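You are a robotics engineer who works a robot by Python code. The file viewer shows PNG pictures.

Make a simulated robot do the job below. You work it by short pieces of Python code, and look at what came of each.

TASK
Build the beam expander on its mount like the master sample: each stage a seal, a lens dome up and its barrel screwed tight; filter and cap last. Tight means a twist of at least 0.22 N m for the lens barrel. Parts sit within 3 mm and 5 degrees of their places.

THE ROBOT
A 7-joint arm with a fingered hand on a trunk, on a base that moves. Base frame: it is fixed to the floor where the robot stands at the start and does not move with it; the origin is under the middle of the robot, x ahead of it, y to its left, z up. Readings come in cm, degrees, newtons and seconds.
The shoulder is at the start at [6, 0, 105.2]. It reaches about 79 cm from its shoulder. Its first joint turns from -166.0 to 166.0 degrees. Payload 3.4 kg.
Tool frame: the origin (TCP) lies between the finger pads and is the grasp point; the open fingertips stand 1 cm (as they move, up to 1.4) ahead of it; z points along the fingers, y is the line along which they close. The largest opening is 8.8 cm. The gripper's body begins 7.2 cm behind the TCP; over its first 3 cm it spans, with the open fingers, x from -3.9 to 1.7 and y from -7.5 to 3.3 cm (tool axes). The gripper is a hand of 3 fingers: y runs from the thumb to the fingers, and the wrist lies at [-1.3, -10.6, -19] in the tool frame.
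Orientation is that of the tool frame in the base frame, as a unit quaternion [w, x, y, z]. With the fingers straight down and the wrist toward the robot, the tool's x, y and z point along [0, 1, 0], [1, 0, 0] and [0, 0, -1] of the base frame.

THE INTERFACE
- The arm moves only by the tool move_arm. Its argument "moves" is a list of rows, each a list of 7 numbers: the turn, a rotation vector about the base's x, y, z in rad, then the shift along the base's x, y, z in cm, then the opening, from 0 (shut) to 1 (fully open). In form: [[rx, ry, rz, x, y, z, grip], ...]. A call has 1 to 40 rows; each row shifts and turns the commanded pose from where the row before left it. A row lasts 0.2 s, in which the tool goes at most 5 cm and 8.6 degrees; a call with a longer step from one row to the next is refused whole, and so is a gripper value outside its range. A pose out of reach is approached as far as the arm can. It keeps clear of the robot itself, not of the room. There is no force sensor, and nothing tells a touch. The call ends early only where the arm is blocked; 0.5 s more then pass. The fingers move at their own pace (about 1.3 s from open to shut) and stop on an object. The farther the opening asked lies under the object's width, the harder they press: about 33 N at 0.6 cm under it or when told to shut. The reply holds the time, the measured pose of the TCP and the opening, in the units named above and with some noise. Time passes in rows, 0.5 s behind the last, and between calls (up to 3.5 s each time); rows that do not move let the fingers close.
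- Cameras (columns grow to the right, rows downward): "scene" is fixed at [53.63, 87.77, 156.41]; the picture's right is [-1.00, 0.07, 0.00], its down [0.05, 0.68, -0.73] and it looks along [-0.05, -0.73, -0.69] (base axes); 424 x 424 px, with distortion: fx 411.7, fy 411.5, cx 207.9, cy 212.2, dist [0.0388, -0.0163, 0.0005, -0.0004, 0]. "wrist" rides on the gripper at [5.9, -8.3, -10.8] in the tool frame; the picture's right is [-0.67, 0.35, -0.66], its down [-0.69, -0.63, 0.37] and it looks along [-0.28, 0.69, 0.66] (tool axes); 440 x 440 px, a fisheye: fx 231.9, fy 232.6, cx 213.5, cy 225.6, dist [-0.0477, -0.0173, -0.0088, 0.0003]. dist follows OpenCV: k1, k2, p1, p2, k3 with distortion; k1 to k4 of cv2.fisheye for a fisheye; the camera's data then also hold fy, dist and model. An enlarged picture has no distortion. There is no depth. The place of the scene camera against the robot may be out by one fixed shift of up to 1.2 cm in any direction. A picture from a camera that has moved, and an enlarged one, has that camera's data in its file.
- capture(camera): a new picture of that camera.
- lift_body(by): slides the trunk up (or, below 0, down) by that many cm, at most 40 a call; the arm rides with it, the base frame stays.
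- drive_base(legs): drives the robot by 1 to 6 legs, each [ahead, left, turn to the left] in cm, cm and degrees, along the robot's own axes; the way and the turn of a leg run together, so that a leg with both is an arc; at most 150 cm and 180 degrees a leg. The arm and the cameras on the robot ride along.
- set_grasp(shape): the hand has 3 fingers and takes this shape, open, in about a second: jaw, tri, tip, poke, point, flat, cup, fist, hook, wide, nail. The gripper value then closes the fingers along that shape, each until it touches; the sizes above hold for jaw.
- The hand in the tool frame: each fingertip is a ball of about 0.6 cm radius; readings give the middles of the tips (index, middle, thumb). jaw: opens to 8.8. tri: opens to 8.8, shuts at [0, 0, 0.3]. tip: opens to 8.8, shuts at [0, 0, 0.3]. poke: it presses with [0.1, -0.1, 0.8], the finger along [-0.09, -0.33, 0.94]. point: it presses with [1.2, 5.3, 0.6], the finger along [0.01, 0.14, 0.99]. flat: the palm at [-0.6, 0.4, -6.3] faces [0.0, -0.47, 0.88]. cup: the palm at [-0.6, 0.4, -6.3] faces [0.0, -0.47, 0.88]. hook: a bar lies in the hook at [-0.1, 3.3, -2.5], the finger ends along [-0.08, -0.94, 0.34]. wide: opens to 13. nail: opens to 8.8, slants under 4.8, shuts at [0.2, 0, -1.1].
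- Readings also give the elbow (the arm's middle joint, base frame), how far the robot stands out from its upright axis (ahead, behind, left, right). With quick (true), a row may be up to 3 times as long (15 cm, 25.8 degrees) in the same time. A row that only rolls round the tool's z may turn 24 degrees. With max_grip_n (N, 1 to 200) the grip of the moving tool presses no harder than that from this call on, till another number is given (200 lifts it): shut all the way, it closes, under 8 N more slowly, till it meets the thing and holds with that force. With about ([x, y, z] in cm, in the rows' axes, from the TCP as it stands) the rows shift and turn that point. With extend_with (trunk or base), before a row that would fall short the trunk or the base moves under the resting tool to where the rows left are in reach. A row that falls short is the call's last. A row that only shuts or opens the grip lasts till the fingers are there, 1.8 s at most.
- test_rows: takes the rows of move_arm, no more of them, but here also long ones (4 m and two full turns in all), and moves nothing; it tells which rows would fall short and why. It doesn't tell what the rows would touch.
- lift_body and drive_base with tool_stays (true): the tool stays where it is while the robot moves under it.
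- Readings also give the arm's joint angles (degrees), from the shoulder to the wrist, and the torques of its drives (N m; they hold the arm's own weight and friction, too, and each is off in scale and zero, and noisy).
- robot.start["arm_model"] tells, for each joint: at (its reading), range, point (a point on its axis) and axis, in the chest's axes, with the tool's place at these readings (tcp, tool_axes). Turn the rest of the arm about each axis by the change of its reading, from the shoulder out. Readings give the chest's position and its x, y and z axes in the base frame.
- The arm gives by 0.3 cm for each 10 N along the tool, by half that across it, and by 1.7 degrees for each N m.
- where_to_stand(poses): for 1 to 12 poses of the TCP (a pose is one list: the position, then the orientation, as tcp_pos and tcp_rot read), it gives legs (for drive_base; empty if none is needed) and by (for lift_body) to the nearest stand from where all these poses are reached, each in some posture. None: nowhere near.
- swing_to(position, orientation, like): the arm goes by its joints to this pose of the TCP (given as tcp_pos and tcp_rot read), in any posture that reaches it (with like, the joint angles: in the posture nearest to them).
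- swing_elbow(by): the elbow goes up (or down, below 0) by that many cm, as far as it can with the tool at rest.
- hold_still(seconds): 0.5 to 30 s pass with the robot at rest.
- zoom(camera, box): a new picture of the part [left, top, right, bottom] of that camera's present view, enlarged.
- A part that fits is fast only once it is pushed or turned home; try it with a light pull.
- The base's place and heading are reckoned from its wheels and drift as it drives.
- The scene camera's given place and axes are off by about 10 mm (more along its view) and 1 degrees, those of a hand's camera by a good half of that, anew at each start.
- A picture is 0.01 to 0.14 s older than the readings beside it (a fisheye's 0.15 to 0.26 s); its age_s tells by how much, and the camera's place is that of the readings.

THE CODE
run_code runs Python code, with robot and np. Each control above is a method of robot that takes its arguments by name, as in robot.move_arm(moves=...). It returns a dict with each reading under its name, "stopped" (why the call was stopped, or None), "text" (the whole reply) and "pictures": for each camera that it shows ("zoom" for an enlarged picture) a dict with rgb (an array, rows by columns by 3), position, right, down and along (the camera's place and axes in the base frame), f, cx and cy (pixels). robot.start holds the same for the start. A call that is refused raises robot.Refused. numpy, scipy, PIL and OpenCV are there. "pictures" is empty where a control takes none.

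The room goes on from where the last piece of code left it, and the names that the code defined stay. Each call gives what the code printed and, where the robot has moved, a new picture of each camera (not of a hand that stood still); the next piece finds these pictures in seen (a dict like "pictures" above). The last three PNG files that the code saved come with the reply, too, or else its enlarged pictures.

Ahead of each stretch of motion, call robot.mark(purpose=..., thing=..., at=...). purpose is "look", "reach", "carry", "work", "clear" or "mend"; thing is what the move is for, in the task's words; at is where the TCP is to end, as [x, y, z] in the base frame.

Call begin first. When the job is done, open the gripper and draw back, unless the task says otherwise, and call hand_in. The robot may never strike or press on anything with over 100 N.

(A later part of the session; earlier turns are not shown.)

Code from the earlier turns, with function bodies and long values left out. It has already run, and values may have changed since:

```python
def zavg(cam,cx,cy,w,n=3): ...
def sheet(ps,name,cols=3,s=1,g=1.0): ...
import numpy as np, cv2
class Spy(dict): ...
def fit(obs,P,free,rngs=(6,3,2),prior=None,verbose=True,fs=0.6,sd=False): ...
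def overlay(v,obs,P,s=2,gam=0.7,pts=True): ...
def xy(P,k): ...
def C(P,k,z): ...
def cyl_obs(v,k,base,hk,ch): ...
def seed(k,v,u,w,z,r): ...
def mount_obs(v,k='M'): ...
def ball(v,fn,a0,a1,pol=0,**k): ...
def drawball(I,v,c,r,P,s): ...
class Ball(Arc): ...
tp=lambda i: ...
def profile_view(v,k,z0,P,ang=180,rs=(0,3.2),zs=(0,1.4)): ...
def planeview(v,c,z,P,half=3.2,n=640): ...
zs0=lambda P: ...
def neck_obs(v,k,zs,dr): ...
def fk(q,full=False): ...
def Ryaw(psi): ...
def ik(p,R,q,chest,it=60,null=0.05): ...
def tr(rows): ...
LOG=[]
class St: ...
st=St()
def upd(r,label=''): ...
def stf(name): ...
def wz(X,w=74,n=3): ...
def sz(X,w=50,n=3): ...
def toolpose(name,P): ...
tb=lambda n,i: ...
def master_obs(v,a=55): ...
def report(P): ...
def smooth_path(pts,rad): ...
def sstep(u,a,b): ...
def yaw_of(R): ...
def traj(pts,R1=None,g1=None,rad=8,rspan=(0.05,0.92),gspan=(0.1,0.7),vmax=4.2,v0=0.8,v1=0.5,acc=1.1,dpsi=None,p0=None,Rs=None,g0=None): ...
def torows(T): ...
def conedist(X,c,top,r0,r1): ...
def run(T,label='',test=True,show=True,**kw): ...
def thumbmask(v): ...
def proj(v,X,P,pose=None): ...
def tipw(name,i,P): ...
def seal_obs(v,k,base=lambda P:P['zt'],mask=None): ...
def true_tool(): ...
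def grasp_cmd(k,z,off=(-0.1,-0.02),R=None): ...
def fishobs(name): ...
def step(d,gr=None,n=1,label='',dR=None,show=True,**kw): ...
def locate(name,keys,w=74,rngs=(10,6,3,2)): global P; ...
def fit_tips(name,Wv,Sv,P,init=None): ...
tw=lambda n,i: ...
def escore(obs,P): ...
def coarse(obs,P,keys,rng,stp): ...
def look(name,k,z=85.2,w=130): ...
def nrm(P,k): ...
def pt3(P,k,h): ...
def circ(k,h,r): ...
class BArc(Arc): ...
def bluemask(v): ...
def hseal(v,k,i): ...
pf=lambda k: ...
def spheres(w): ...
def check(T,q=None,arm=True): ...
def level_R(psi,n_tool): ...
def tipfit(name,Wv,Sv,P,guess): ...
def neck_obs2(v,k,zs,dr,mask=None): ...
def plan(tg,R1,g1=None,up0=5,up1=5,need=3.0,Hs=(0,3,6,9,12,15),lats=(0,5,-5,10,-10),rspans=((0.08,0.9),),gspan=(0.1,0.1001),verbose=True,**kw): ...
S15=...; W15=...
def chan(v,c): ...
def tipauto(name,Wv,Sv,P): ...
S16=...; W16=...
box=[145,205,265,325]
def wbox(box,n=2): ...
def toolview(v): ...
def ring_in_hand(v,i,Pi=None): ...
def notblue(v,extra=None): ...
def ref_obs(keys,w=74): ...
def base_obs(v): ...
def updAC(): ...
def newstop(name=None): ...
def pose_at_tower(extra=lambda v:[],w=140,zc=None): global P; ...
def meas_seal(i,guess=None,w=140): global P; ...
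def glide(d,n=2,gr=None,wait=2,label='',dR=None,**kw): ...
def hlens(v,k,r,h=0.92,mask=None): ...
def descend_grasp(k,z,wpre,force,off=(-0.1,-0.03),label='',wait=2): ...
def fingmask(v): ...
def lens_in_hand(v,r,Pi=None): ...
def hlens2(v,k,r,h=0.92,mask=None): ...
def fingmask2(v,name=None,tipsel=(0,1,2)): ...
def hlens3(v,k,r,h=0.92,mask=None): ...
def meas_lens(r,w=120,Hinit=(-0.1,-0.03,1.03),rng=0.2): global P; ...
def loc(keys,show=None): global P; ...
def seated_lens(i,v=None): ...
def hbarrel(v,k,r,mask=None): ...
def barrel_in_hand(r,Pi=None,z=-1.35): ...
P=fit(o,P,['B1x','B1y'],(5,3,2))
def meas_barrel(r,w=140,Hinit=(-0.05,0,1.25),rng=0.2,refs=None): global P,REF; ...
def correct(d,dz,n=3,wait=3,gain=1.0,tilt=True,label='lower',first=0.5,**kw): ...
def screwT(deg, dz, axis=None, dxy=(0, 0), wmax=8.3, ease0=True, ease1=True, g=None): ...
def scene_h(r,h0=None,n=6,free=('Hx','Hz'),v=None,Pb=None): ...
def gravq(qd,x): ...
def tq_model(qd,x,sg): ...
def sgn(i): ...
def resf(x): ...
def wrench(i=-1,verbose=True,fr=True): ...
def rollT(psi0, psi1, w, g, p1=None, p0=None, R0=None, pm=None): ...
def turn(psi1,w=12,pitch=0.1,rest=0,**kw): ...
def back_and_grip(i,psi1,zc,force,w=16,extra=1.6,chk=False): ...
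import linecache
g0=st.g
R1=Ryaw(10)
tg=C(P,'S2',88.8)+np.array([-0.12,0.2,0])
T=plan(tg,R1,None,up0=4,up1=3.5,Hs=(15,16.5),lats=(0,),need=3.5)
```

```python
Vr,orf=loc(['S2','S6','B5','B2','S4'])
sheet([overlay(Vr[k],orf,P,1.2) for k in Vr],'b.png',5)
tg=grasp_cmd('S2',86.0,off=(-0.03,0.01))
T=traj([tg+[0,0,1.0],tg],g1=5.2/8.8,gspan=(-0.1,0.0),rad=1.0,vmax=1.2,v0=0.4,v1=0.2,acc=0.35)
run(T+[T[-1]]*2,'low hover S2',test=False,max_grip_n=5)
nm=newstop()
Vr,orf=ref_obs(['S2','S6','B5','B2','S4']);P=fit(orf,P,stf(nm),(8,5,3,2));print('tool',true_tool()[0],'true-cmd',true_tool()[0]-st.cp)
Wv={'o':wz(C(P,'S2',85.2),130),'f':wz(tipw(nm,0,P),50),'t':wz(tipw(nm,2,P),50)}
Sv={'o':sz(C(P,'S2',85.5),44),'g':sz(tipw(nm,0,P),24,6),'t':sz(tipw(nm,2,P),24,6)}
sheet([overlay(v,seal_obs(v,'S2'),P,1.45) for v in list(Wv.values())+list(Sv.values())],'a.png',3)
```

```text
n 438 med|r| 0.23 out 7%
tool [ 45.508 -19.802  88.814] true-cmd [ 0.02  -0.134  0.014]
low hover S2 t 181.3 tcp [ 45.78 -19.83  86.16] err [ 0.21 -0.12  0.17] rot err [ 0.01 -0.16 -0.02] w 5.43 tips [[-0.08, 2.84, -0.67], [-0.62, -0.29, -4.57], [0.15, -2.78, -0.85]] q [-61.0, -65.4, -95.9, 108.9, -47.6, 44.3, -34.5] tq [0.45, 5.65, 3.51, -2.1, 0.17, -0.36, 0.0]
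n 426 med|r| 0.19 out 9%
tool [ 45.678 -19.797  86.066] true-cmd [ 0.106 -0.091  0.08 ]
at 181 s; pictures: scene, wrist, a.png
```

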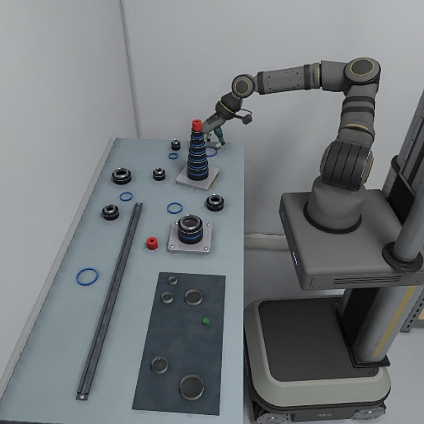

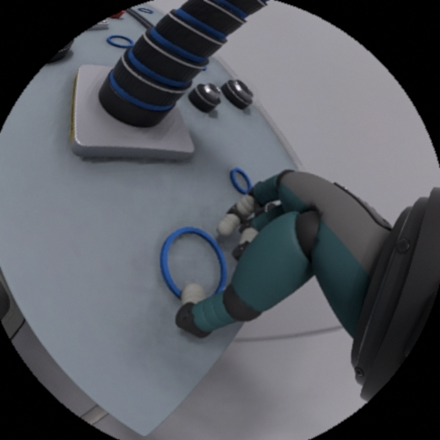

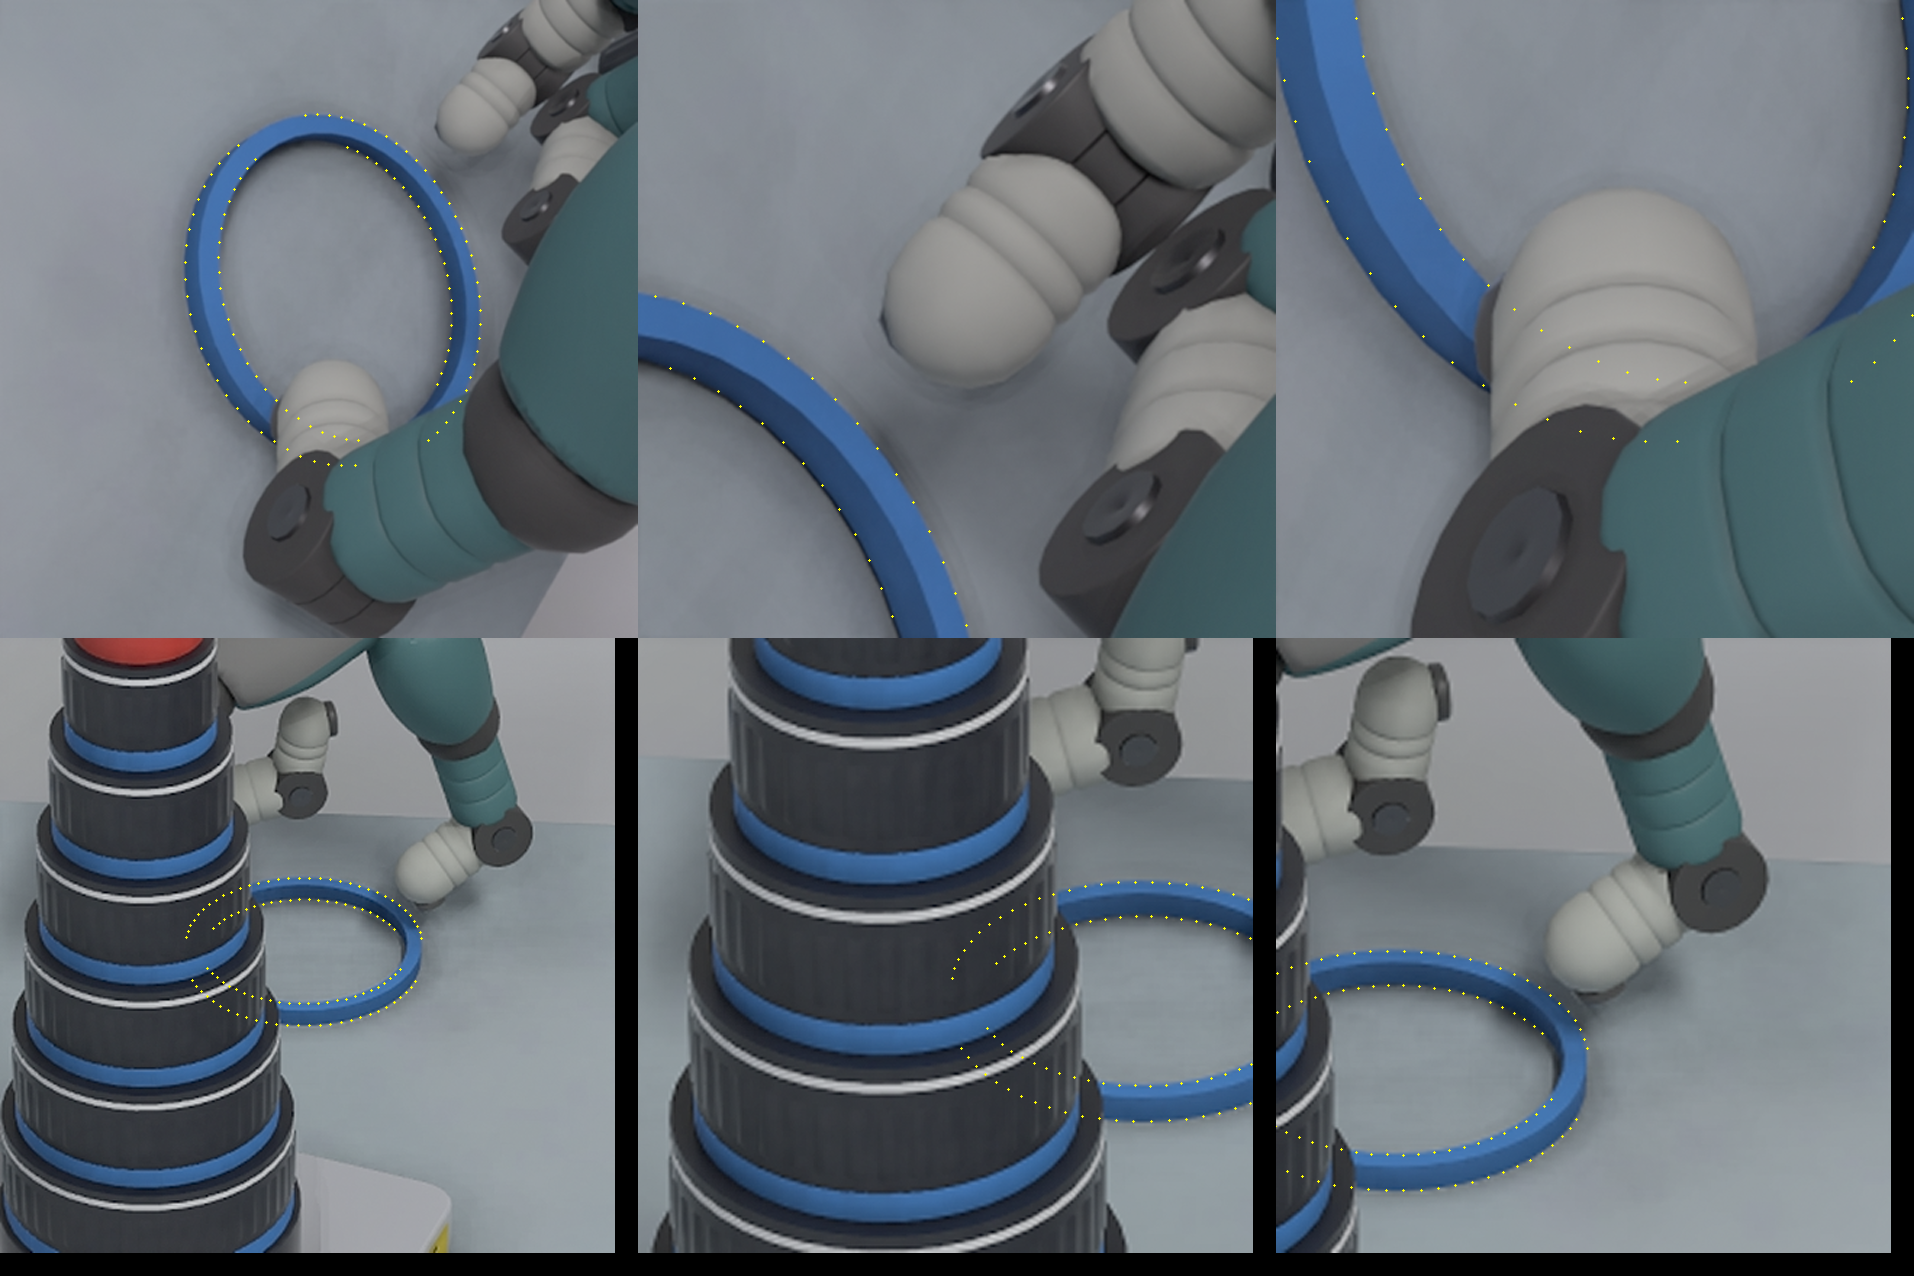

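```python
for i in (13,14,15,16,18,20,21,22,23,26,30): print(LOG[i][0],LOG[i][1]['gripper_width'],LOG[i][1]['fingertips'])
def tipfit(name,Wv,Sv,P,use=(True,True)):
    Pq=dict(P);allob=[]
    for i,ob,u in ((0,[Ball(Wv['f'],tb(name,0),70,220,-1,'w',thr=.5),Ball(Sv['g'],tb(name,0),-50,70,-1,'w',thr=.5)],use[0]),(2,[Ball(Wv['t'],tb(name,2),200,330,-1,'w',thr=.5),Ball(Sv['t'],tb(name,2),100,220,-1,'w',thr=.5)],use[1])):
        if not u: ob=ob[:1]
        ks=[name+'_k%d_%d'%(i,j) for j in range(3)]
        Pq=coarse(ob,Pq,ks if u else ks[:2],0.24,0.04); Pq=fit(ob,Pq,ks,(4,3),{k:(0,0.3 if u else 0.06) for k in ks},verbose=False);allob+=ob
    pT,RT=toolpose(name,Pq)
    t0,t2=tipw(name,0,Pq),tipw(name,2,Pq);print('tips in tool',(RT.T@(t0-pT)).round(3),(RT.T@(t2-pT)).round(3))
    return Pq,allob,t0,t2
Pq,ob,t0,t2=tipfit(nm,Wv,Sv,P,(False,True))
Pq1,ob1,a0,a2=tipfit('s15b',W15,S15,P)
mid=(t0+t2)/2;d=C(P,'S2',0)-mid;d[2]=0;print('shift',d,'in tool',true_tool()[1].T@d)
sheet([overlay(v,ob,Pq,1.1) for v in (Wv['f'],Wv['t'],Sv['t'])]+[overlay(v,ob1,Pq1,1.1) for v in (W15['f'],W15['t'],S15['t'])]+[overlay(v,[],Pq1,1.1) for v in (W16['f'],W16['t'],S16['t'])],'b.png',3)
```

```text
nail 4.8 4.68 [[0.02, 2.8, -0.95], [-0.59, -0.26, -4.01], [0.02, -3.01, -1.09]]
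nails down 5.56 [[0.02, 3.39, -0.63], [-0.59, -0.26, -4.01], [-0.12, -3.32, -0.71]]
shut 5.34 [[-0.04, 3.12, -0.83], [-0.68, -0.29, -4.27], [-0.04, -3.25, -0.83]]
wait 5.04 [[0.01, 3.1, -0.89], [-0.73, -0.26, -4.78], [0.0, -3.17, -1.01]]
lift S1 5.04 [[0.01, 3.1, -0.89], [-0.73, -0.26, -4.78], [-0.04, -3.14, -0.9]]
hover S1 5.76 [[-0.02, 3.44, -0.51], [-0.67, -0.33, -4.01], [0.09, -3.53, -0.48]]
nails down, shut 4.99 [[-0.12, 3.06, -1.06], [-0.65, -0.33, -4.48], [0.04, -3.2, -1.01]]
wait 5.0 [[-0.12, 3.06, -1.06], [-0.65, -0.18, -4.76], [0.04, -3.2, -1.01]]
lift S1 5.02 [[-0.07, 3.09, -0.93], [-0.65, -0.18, -4.76], [-0.01, -3.23, -0.94]]
 5.02 [[-0.07, 3.09, -0.93], [-0.65, -0.18, -4.76], [-0.01, -3.23, -0.94]]
release 6.07 [[0.01, 3.62, -0.28], [-0.73, -0.28, -3.96], [0.05, -3.66, -0.36]]
tips in tool [-0.001  2.846 -0.678] [ 0.071 -2.796 -0.806]
tips in tool [-0.034  3.485 -0.523] [-0.03  -3.461 -0.492]
shift [-0.086 -0.109  0.   ] in tool [-0.093 -0.103 -0.   ]
at 181 s; pictures: b.png
```

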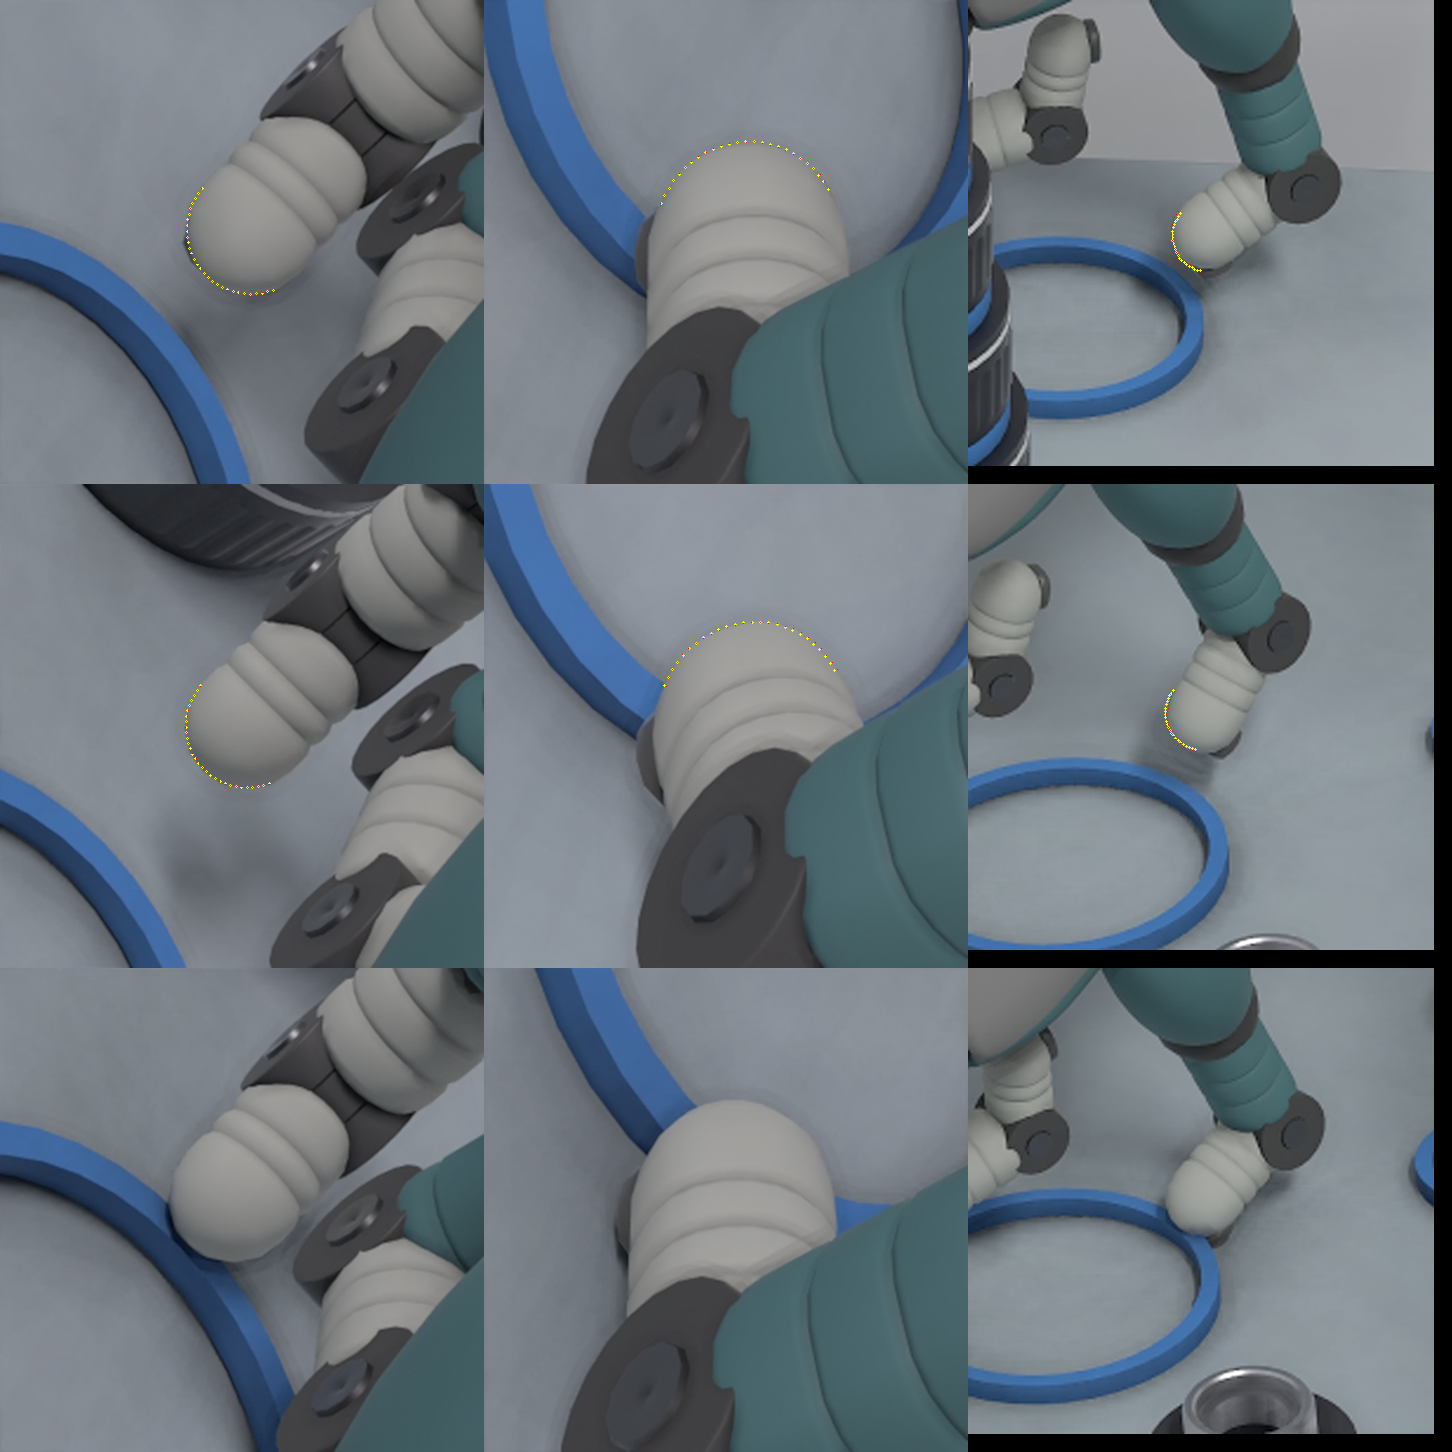

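```python
for k in range(3): print(robot.test_rows(moves=[[0,0,0,0,0,0,st.g]])['text'])
print(st.g*8.8, LOG[-1][1]['text'])
Wv2={'f':wz(tipw(nm,0,P),50),'t':wz(tipw(nm,2,P),50)}
print(np.abs(Wv2['f']['rgb']-Wv['f']['rgb']).mean(),np.abs(Wv2['t']['rgb']-Wv['t']['rgb']).mean())
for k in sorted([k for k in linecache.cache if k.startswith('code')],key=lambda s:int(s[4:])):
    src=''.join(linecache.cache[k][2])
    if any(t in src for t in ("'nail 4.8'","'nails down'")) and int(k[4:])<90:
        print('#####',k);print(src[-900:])
```

```text
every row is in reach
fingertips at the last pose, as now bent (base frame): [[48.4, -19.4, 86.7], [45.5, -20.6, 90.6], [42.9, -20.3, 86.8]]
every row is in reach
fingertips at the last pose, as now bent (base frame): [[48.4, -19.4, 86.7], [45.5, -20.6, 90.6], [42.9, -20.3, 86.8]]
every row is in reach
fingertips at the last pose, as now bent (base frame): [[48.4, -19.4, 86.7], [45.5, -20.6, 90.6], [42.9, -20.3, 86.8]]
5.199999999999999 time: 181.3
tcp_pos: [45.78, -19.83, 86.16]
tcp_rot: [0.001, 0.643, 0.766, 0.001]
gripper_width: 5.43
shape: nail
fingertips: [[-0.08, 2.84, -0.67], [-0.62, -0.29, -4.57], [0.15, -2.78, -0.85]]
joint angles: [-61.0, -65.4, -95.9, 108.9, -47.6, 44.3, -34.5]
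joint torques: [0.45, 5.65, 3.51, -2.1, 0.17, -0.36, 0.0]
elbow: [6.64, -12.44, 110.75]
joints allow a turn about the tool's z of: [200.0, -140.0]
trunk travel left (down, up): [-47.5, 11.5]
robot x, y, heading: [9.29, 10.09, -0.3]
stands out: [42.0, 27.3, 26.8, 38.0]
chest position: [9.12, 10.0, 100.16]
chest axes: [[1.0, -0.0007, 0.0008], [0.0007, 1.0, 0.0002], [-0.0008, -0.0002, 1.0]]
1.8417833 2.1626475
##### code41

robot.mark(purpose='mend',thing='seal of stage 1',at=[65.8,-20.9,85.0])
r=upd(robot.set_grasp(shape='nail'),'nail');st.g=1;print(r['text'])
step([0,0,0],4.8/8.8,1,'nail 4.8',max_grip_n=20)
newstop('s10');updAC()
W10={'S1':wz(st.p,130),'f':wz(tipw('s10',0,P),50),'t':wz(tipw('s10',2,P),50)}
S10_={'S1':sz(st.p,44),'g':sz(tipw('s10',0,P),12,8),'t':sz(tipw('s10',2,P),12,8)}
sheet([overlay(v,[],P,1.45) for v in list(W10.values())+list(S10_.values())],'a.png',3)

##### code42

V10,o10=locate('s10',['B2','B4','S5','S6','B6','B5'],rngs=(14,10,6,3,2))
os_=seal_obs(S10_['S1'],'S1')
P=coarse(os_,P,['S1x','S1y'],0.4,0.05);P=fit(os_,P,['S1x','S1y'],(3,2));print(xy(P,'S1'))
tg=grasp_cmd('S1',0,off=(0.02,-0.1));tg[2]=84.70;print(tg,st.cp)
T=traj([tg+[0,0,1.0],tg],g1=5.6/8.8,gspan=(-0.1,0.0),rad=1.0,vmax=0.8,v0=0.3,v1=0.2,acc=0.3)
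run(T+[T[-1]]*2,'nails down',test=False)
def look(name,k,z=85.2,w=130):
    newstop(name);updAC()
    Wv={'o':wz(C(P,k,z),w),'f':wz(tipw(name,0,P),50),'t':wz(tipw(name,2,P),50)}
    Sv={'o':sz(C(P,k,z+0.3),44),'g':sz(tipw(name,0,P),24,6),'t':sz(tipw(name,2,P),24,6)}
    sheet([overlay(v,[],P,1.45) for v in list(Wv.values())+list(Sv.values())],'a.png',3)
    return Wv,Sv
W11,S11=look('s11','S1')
at 181 s; pictures: scene, wrist, 1348_zoom.png, 1349_zoom.png, 1350_zoom.png
```

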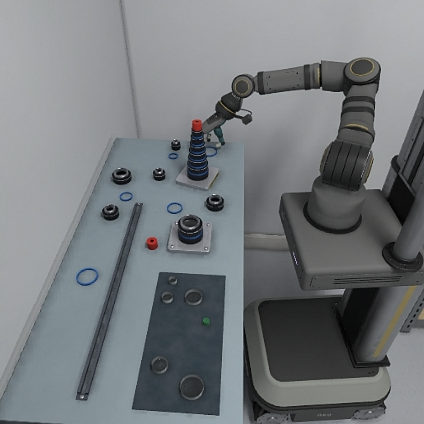

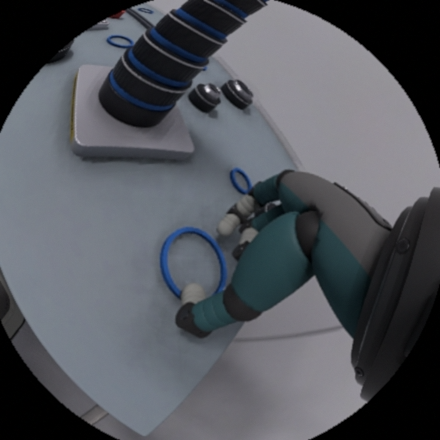

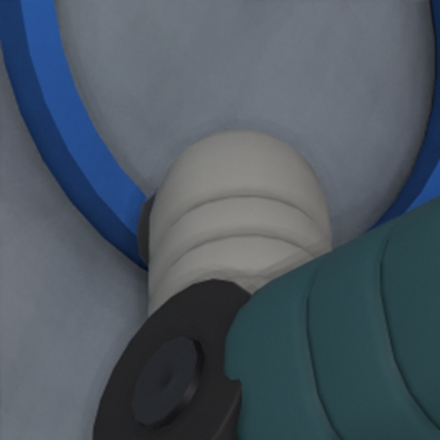

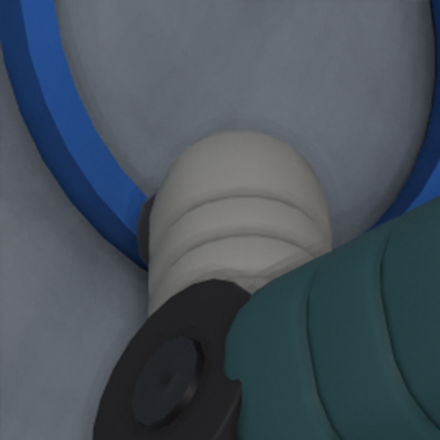

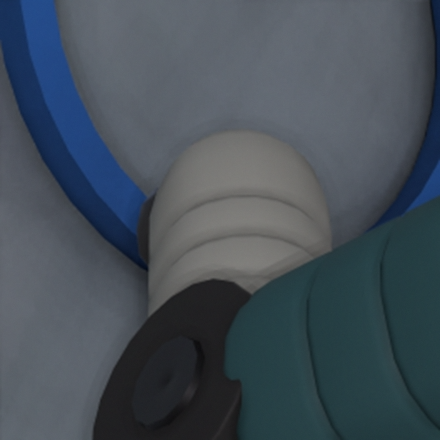

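```python
tg=grasp_cmd('S2',85.8,off=(0.0,0.01))
T=[(st.cp+(tg-st.cp)*k,st.cR,5.35/8.8) for k in (0.3,0.75,1,1,1)]
run(T,'low hover S2',test=False,max_grip_n=20)
def tiplook(k,refs,use=(True,True),w=130):
    global P
    nm=newstop()
    Vr,orf=ref_obs(refs);P=coarse(orf,P,stf(nm)[:3],0.2,0.1);P=fit(orf,P,stf(nm),(8,5,3,2));print('tool',true_tool()[0],'true-cmd',true_tool()[0]-st.cp)
    Wv={'o':wz(C(P,k,85.2),w),'f':wz(tipw(nm,0,P),50),'t':wz(tipw(nm,2,P),50)}
    Sv={'o':sz(C(P,k,85.5),44),'g':sz(tipw(nm,0,P),24,6),'t':sz(tipw(nm,2,P),24,6)}
    Pq,ob,t0,t2=tipfit(nm,Wv,Sv,P,use)
    mid=(t0+t2)/2;d=C(P,k,0)-mid;d[2]=0;print('tips z',t0[2].round(2),t2[2].round(2),'shift',d,'in tool',true_tool()[1].T@d)
    sheet([overlay(v,ob+seal_obs(v,k),Pq,1.45) for v in list(Wv.values())+list(Sv.values())],'a.png',3)
    return d,t0,t2
d,t0,t2=tiplook('S2',['S2','S6','B5','B2','S4'],(False,True))
```

```text
low hover S2 t 182.4 tcp [ 45.53 -19.94  85.82] err [ 0.04 -0.16  0.1 ] rot err [ 0.01 -0.16 -0.02] w 5.43 tips [[0.03, 3.35, -0.75], [-0.76, -0.25, -3.9], [0.0, -3.28, -0.8]] q [-60.9, -65.7, -96.2, 108.8, -47.7, 44.2, -34.8] tq [0.36, 5.55, 3.41, -2.04, 0.16, -0.35, -0.01]
n 425 med|r| 0.19 out 8%
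tool [ 45.544 -19.93   85.838] true-cmd [ 0.052 -0.152  0.119]
tips in tool [ 0.025  3.279 -0.752] [ 0.071 -3.258 -0.831]
tips z 86.6 86.66 shift [0.065 0.013 0.   ] in tool [0.002 0.066 0.   ]
at 182 s; pictures: scene, wrist, a.png
```

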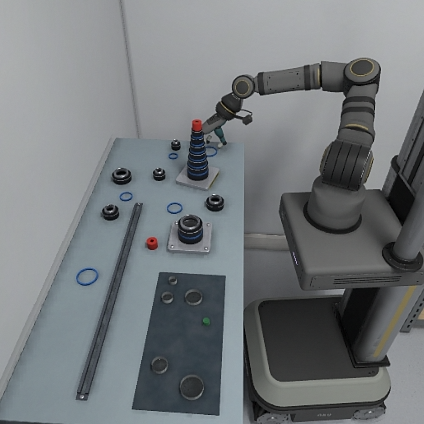

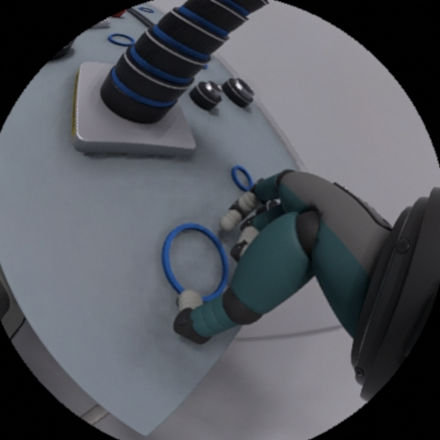

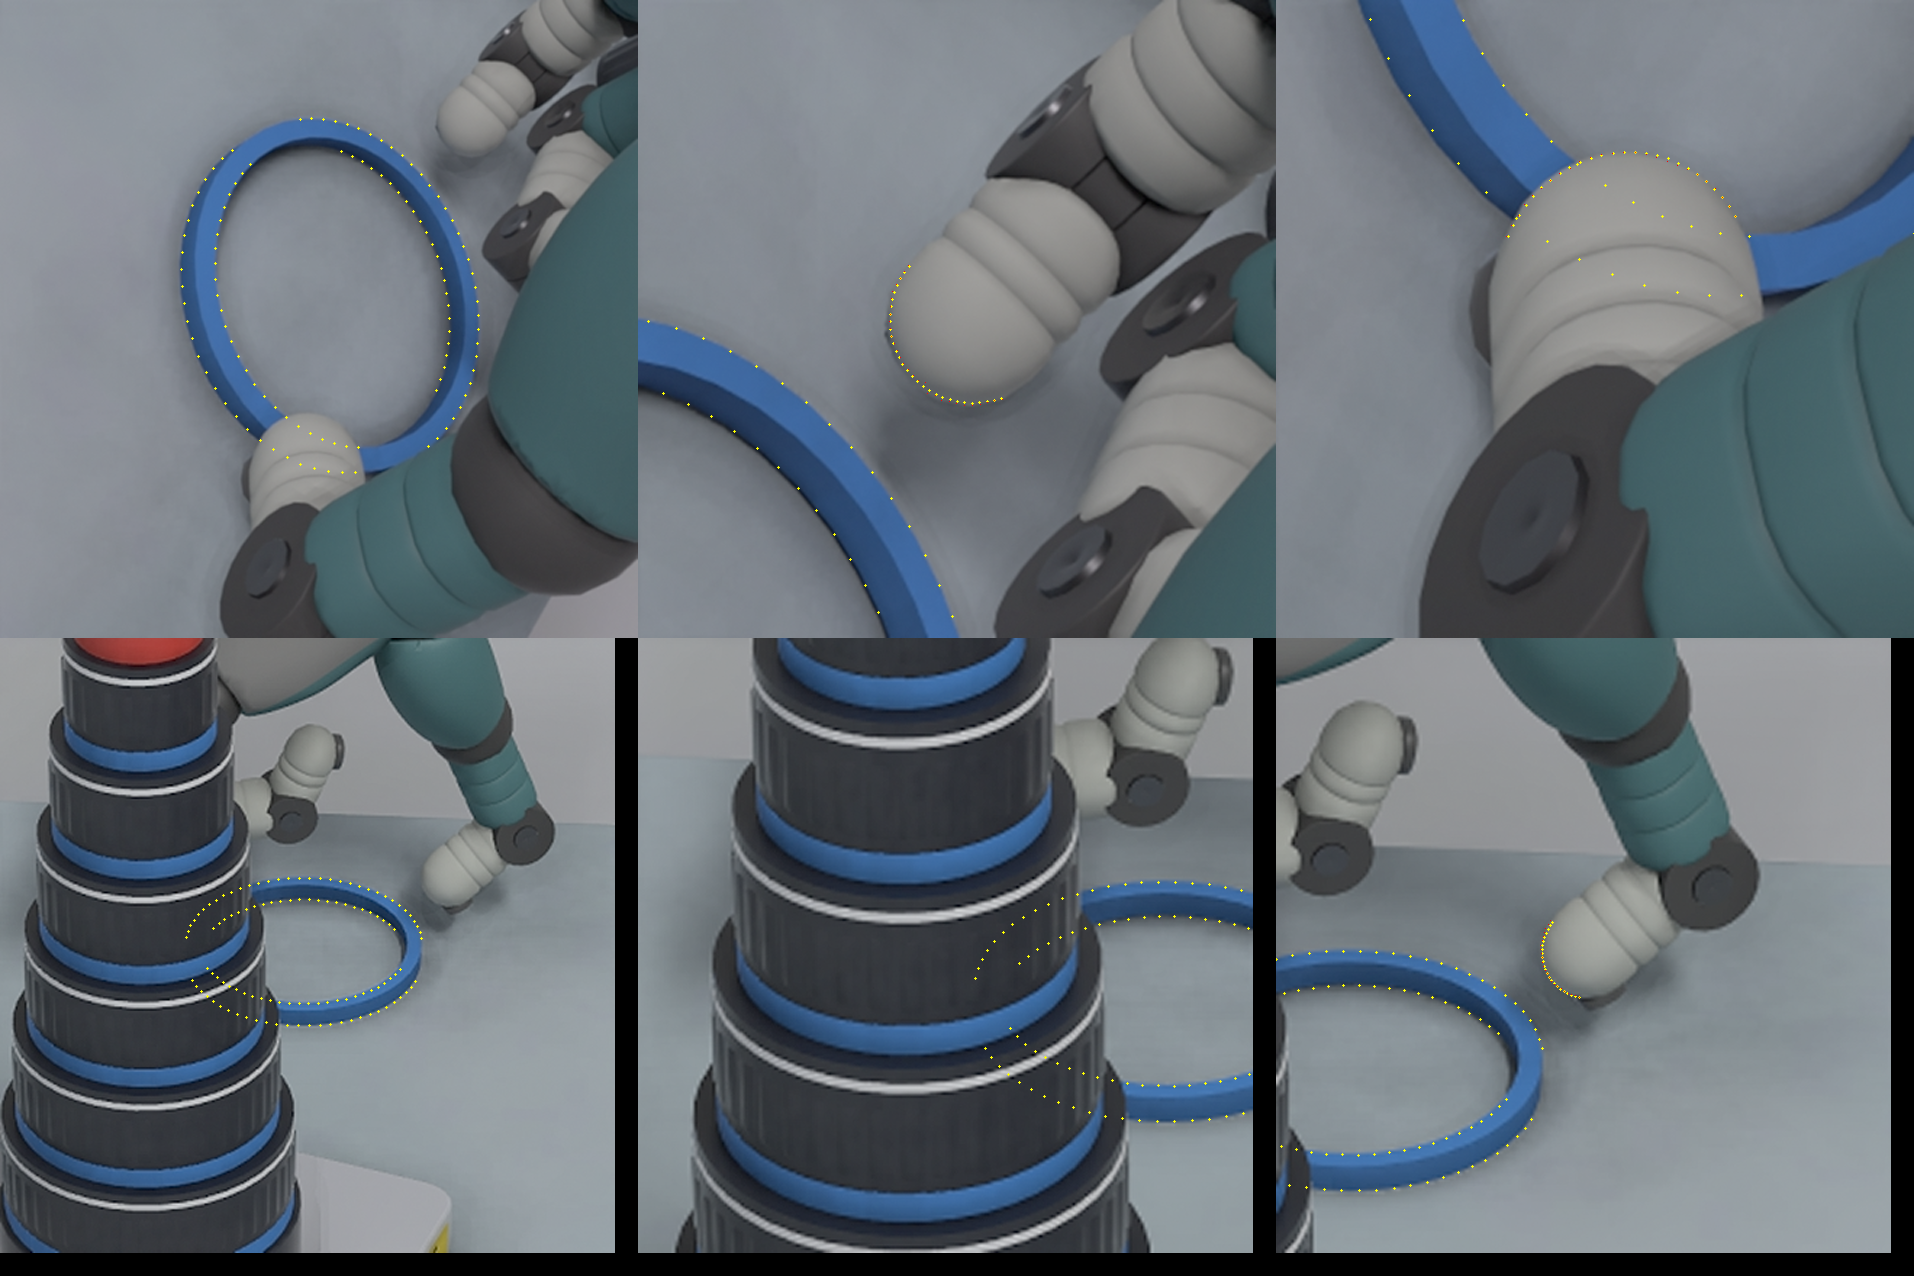

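```python
def nail_pick(d,t0,t2,zfinal_tip=-1.1,pre=0.35,pre2=0.42,force=5):
    pT,RT=true_tool();ez=pT[2]-st.cp[2]
    drop=(t0[2]+t2[2])/2-0.73-P['zt']
    tg=st.cp+d;tg[2]=st.cp[2]-drop-pre
    zf=P['zt']+0.73+zfinal_tip-ez-pre2;zf=min(zf,tg[2]-0.05)
    print('cmd z',tg[2].round(2),round(zf,2))
    T=traj([tg+[0,0,0.75],tg],rad=0.6,vmax=0.7,v0=0.3,v1=0.2,acc=0.3)
    T+=[(tg+[0,0,(zf-tg[2])*k],st.cR,0.0) for k in (0.23,0.45,0.68,0.86,1,1,1)]
    run(T,'nails down, shut',test=False,max_grip_n=force);wrench()
    T=[(st.cp+[0,0,z],st.cR,0.0) for z in (0.3,0.9,1.6,2.1,2.2,2.2)]
    run(T,'lift',test=False)
nail_pick(d,t0,t2)
newstop();v=wbox(box);Ph,q_,o_=ring_in_hand(v,2)
sheet([overlay(q_,o_,Ph,2),overlay(sz(st.p,44),[],P,2)],'a.png',2)
```

```text
cmd z 84.53 84.15
nails down, shut t 184.8 tcp [ 45.67 -20.09  84.71] err [ 0.11 -0.32  0.56] rot err [-0.06 -0.25  0.07] w 4.76 tips [[0.15, 2.96, -0.99], [-0.77, -0.27, -4.58], [0.13, -3.03, -1.16]] q [-61.7, -66.3, -98.0, 109.1, -48.8, 42.5, -34.9] tq [0.35, 4.83, 0.08, -0.28, -0.54, 0.68, -0.14]
71 nails down, shut excess [ 0.05 -0.52 -3.8   1.59 -0.68  1.15 -0.14] F [-1.8  0.3 -9.1] M [-0.082  0.06   0.056] sd [0.55 0.38 0.51 0.07 0.07 0.06]
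lift t 186.4 tcp [ 45.6  -19.94  86.64] err [ 0.04 -0.17  0.29] rot err [ 0.1  -0.24 -0.02] w 4.64 tips [[0.01, 2.84, -0.98], [-0.72, -0.25, -4.91], [0.01, -2.98, -0.98]] q [-61.0, -65.1, -95.5, 108.4, -46.9, 44.9, -34.8] tq [0.51, 5.79, 3.56, -1.99, 0.23, -0.3, 0.05]
   in hand (x, -y, up, tilt) [0.047 0.044 0.175 1.101 0.943]
at 186 s; pictures: scene, wrist, a.png
```

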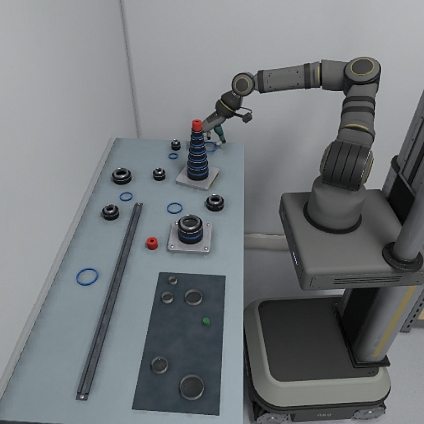

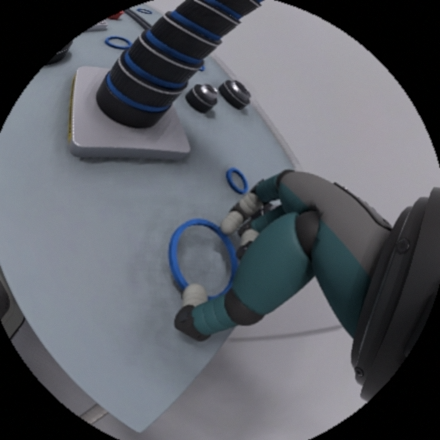

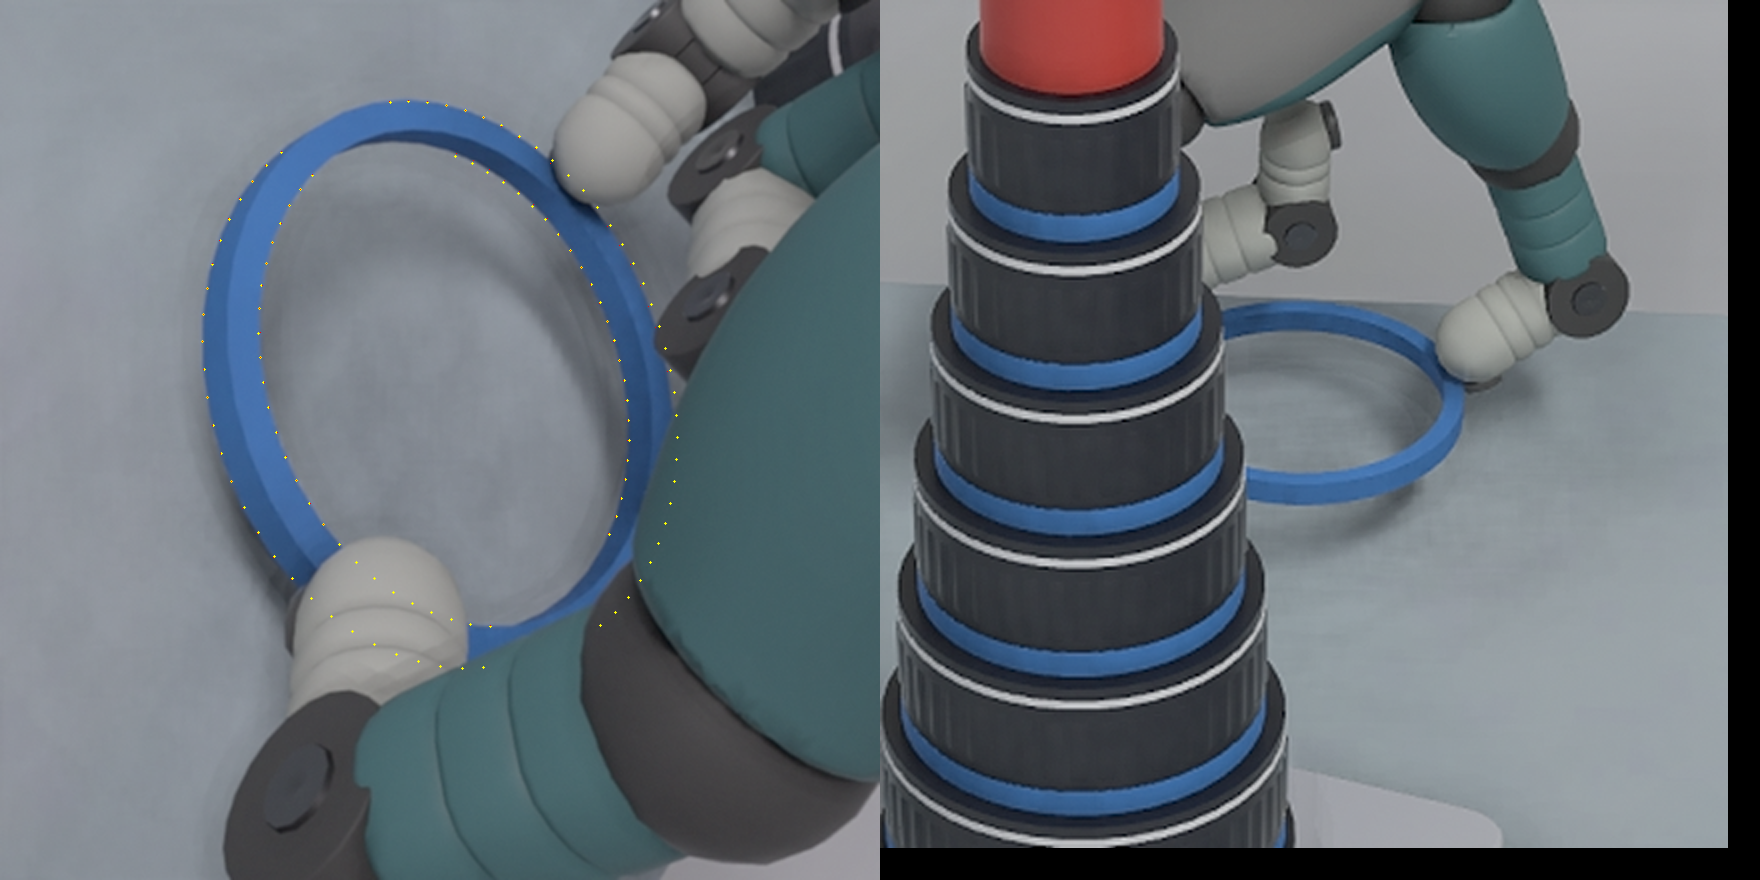

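```python
st.held=2.7;st.tower=91.2
robot.mark(purpose='carry',thing='seal of stage 2',at=[52.57,17.44,90.3])
R1=Ryaw(15);ih=np.array([Ph['Hx'],-Ph['Hy'],-Ph['Hz']])
tg=pt3(P,'T',0.85+0.5)-R1@ih-np.array([0.12,-0.07,0.05])
T=plan(tg,R1,None,up0=5,up1=4,Hs=(12,14,16),lats=(0,),need=3.3,vmax=3.6,acc=0.6,v0=0.4,v1=0.3)
if plan.clear>3:
    run(T+[T[-1]]*3,'over tower')
    REF=['L3','L5','L6','cap','B3','S3']
    d=meas_seal(2,guess=true_tool()[0]*0+pt3(P,'T',1.35))
```

```text
plan rows 24 H,lat,rs (16, 0, (0.08, 0.9)) {'master': 3.7, 'tower': 8.5, 'wall': 23.3, 'reach': 42.6, 'j6': 16.6, 'elz': 111.2} {'master': (8, 14), 'wall': (21, 6), 'tower': (23, 10)} [-69. -11. -58. 133. -17.  17.   8.]
over tower t 191.8 tcp [52.58 17.24 91.57] err [ 0.08 -0.23  0.18] rot err [-0.23 -0.11  0.11] w 0.02 tips [[0.2, 0.24, -1.11], [-0.72, -0.25, -4.91], [0.2, -0.6, -1.25]] q [-70.0, -11.3, -59.9, 132.4, -18.2, 17.1, 7.8] tq [0.4, -1.29, -0.23, -5.4, -0.03, -0.44, -0.03]
tool [52.675 17.384 91.479] true-cmd [ 0.171 -0.089  0.088] tilt [-0.199 -0.028 -0.051]
numpy/_core/fromnumeric.py:3860: RuntimeWarning: Mean of empty slice.
  return _methods._mean(a, axis=axis, dtype=dtype,
numpy/_core/_methods.py:144: RuntimeWarning: invalid value encountered in scalar divide
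  ret = ret.dtype.type(ret / rcount)
n 0 med|r| nan out nan%
seal bottom from neck top [-0.2  0.3  0.2] tilt 0.0 0.0 in tool [ 0.42  -0.203  0.162]
at 192 s; pictures: scene, wrist, a.png
```

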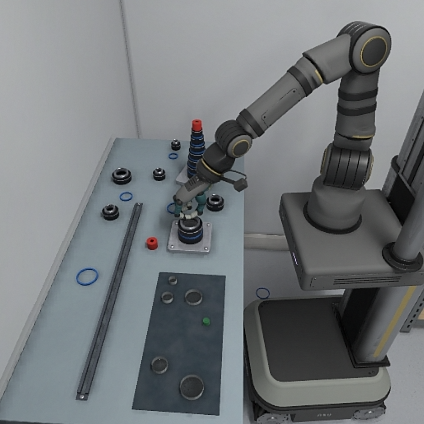

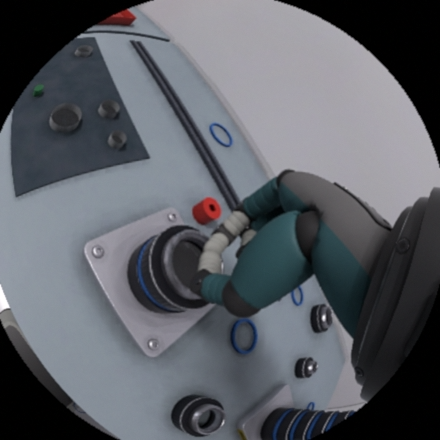

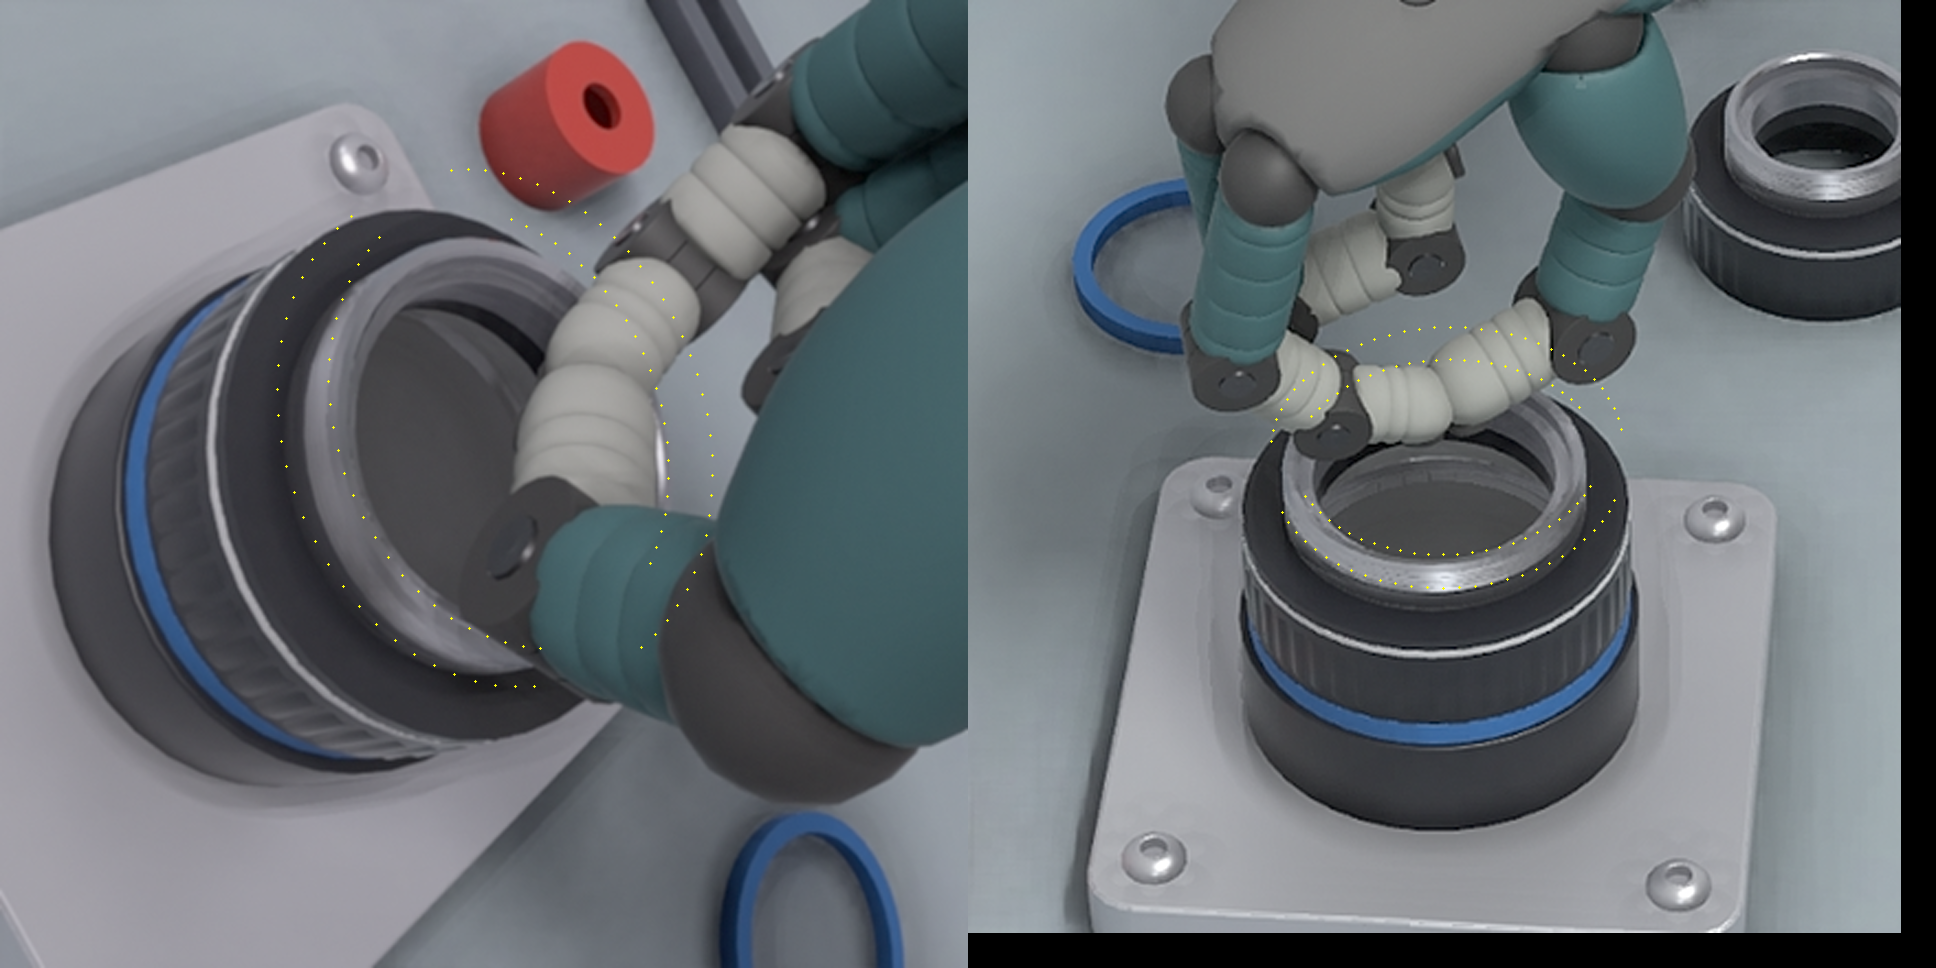

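```python
st.held=0
a=zavg('scene',262,293,70,4);b=zavg('scene',262,293,24,6)
c=sz(C(P,'Q',93),90,3);e=sz(C(P,'B3',86),90,3)
f=sz(st.p+[0,0,1],20,6);h=wz(st.p+[0,0,1],70,3)
sheet([overlay(v,[],P,1.5) for v in (a,b,c,e,f,h)],'a.png',3)
```

```text
at 192 s; pictures: a.png
```

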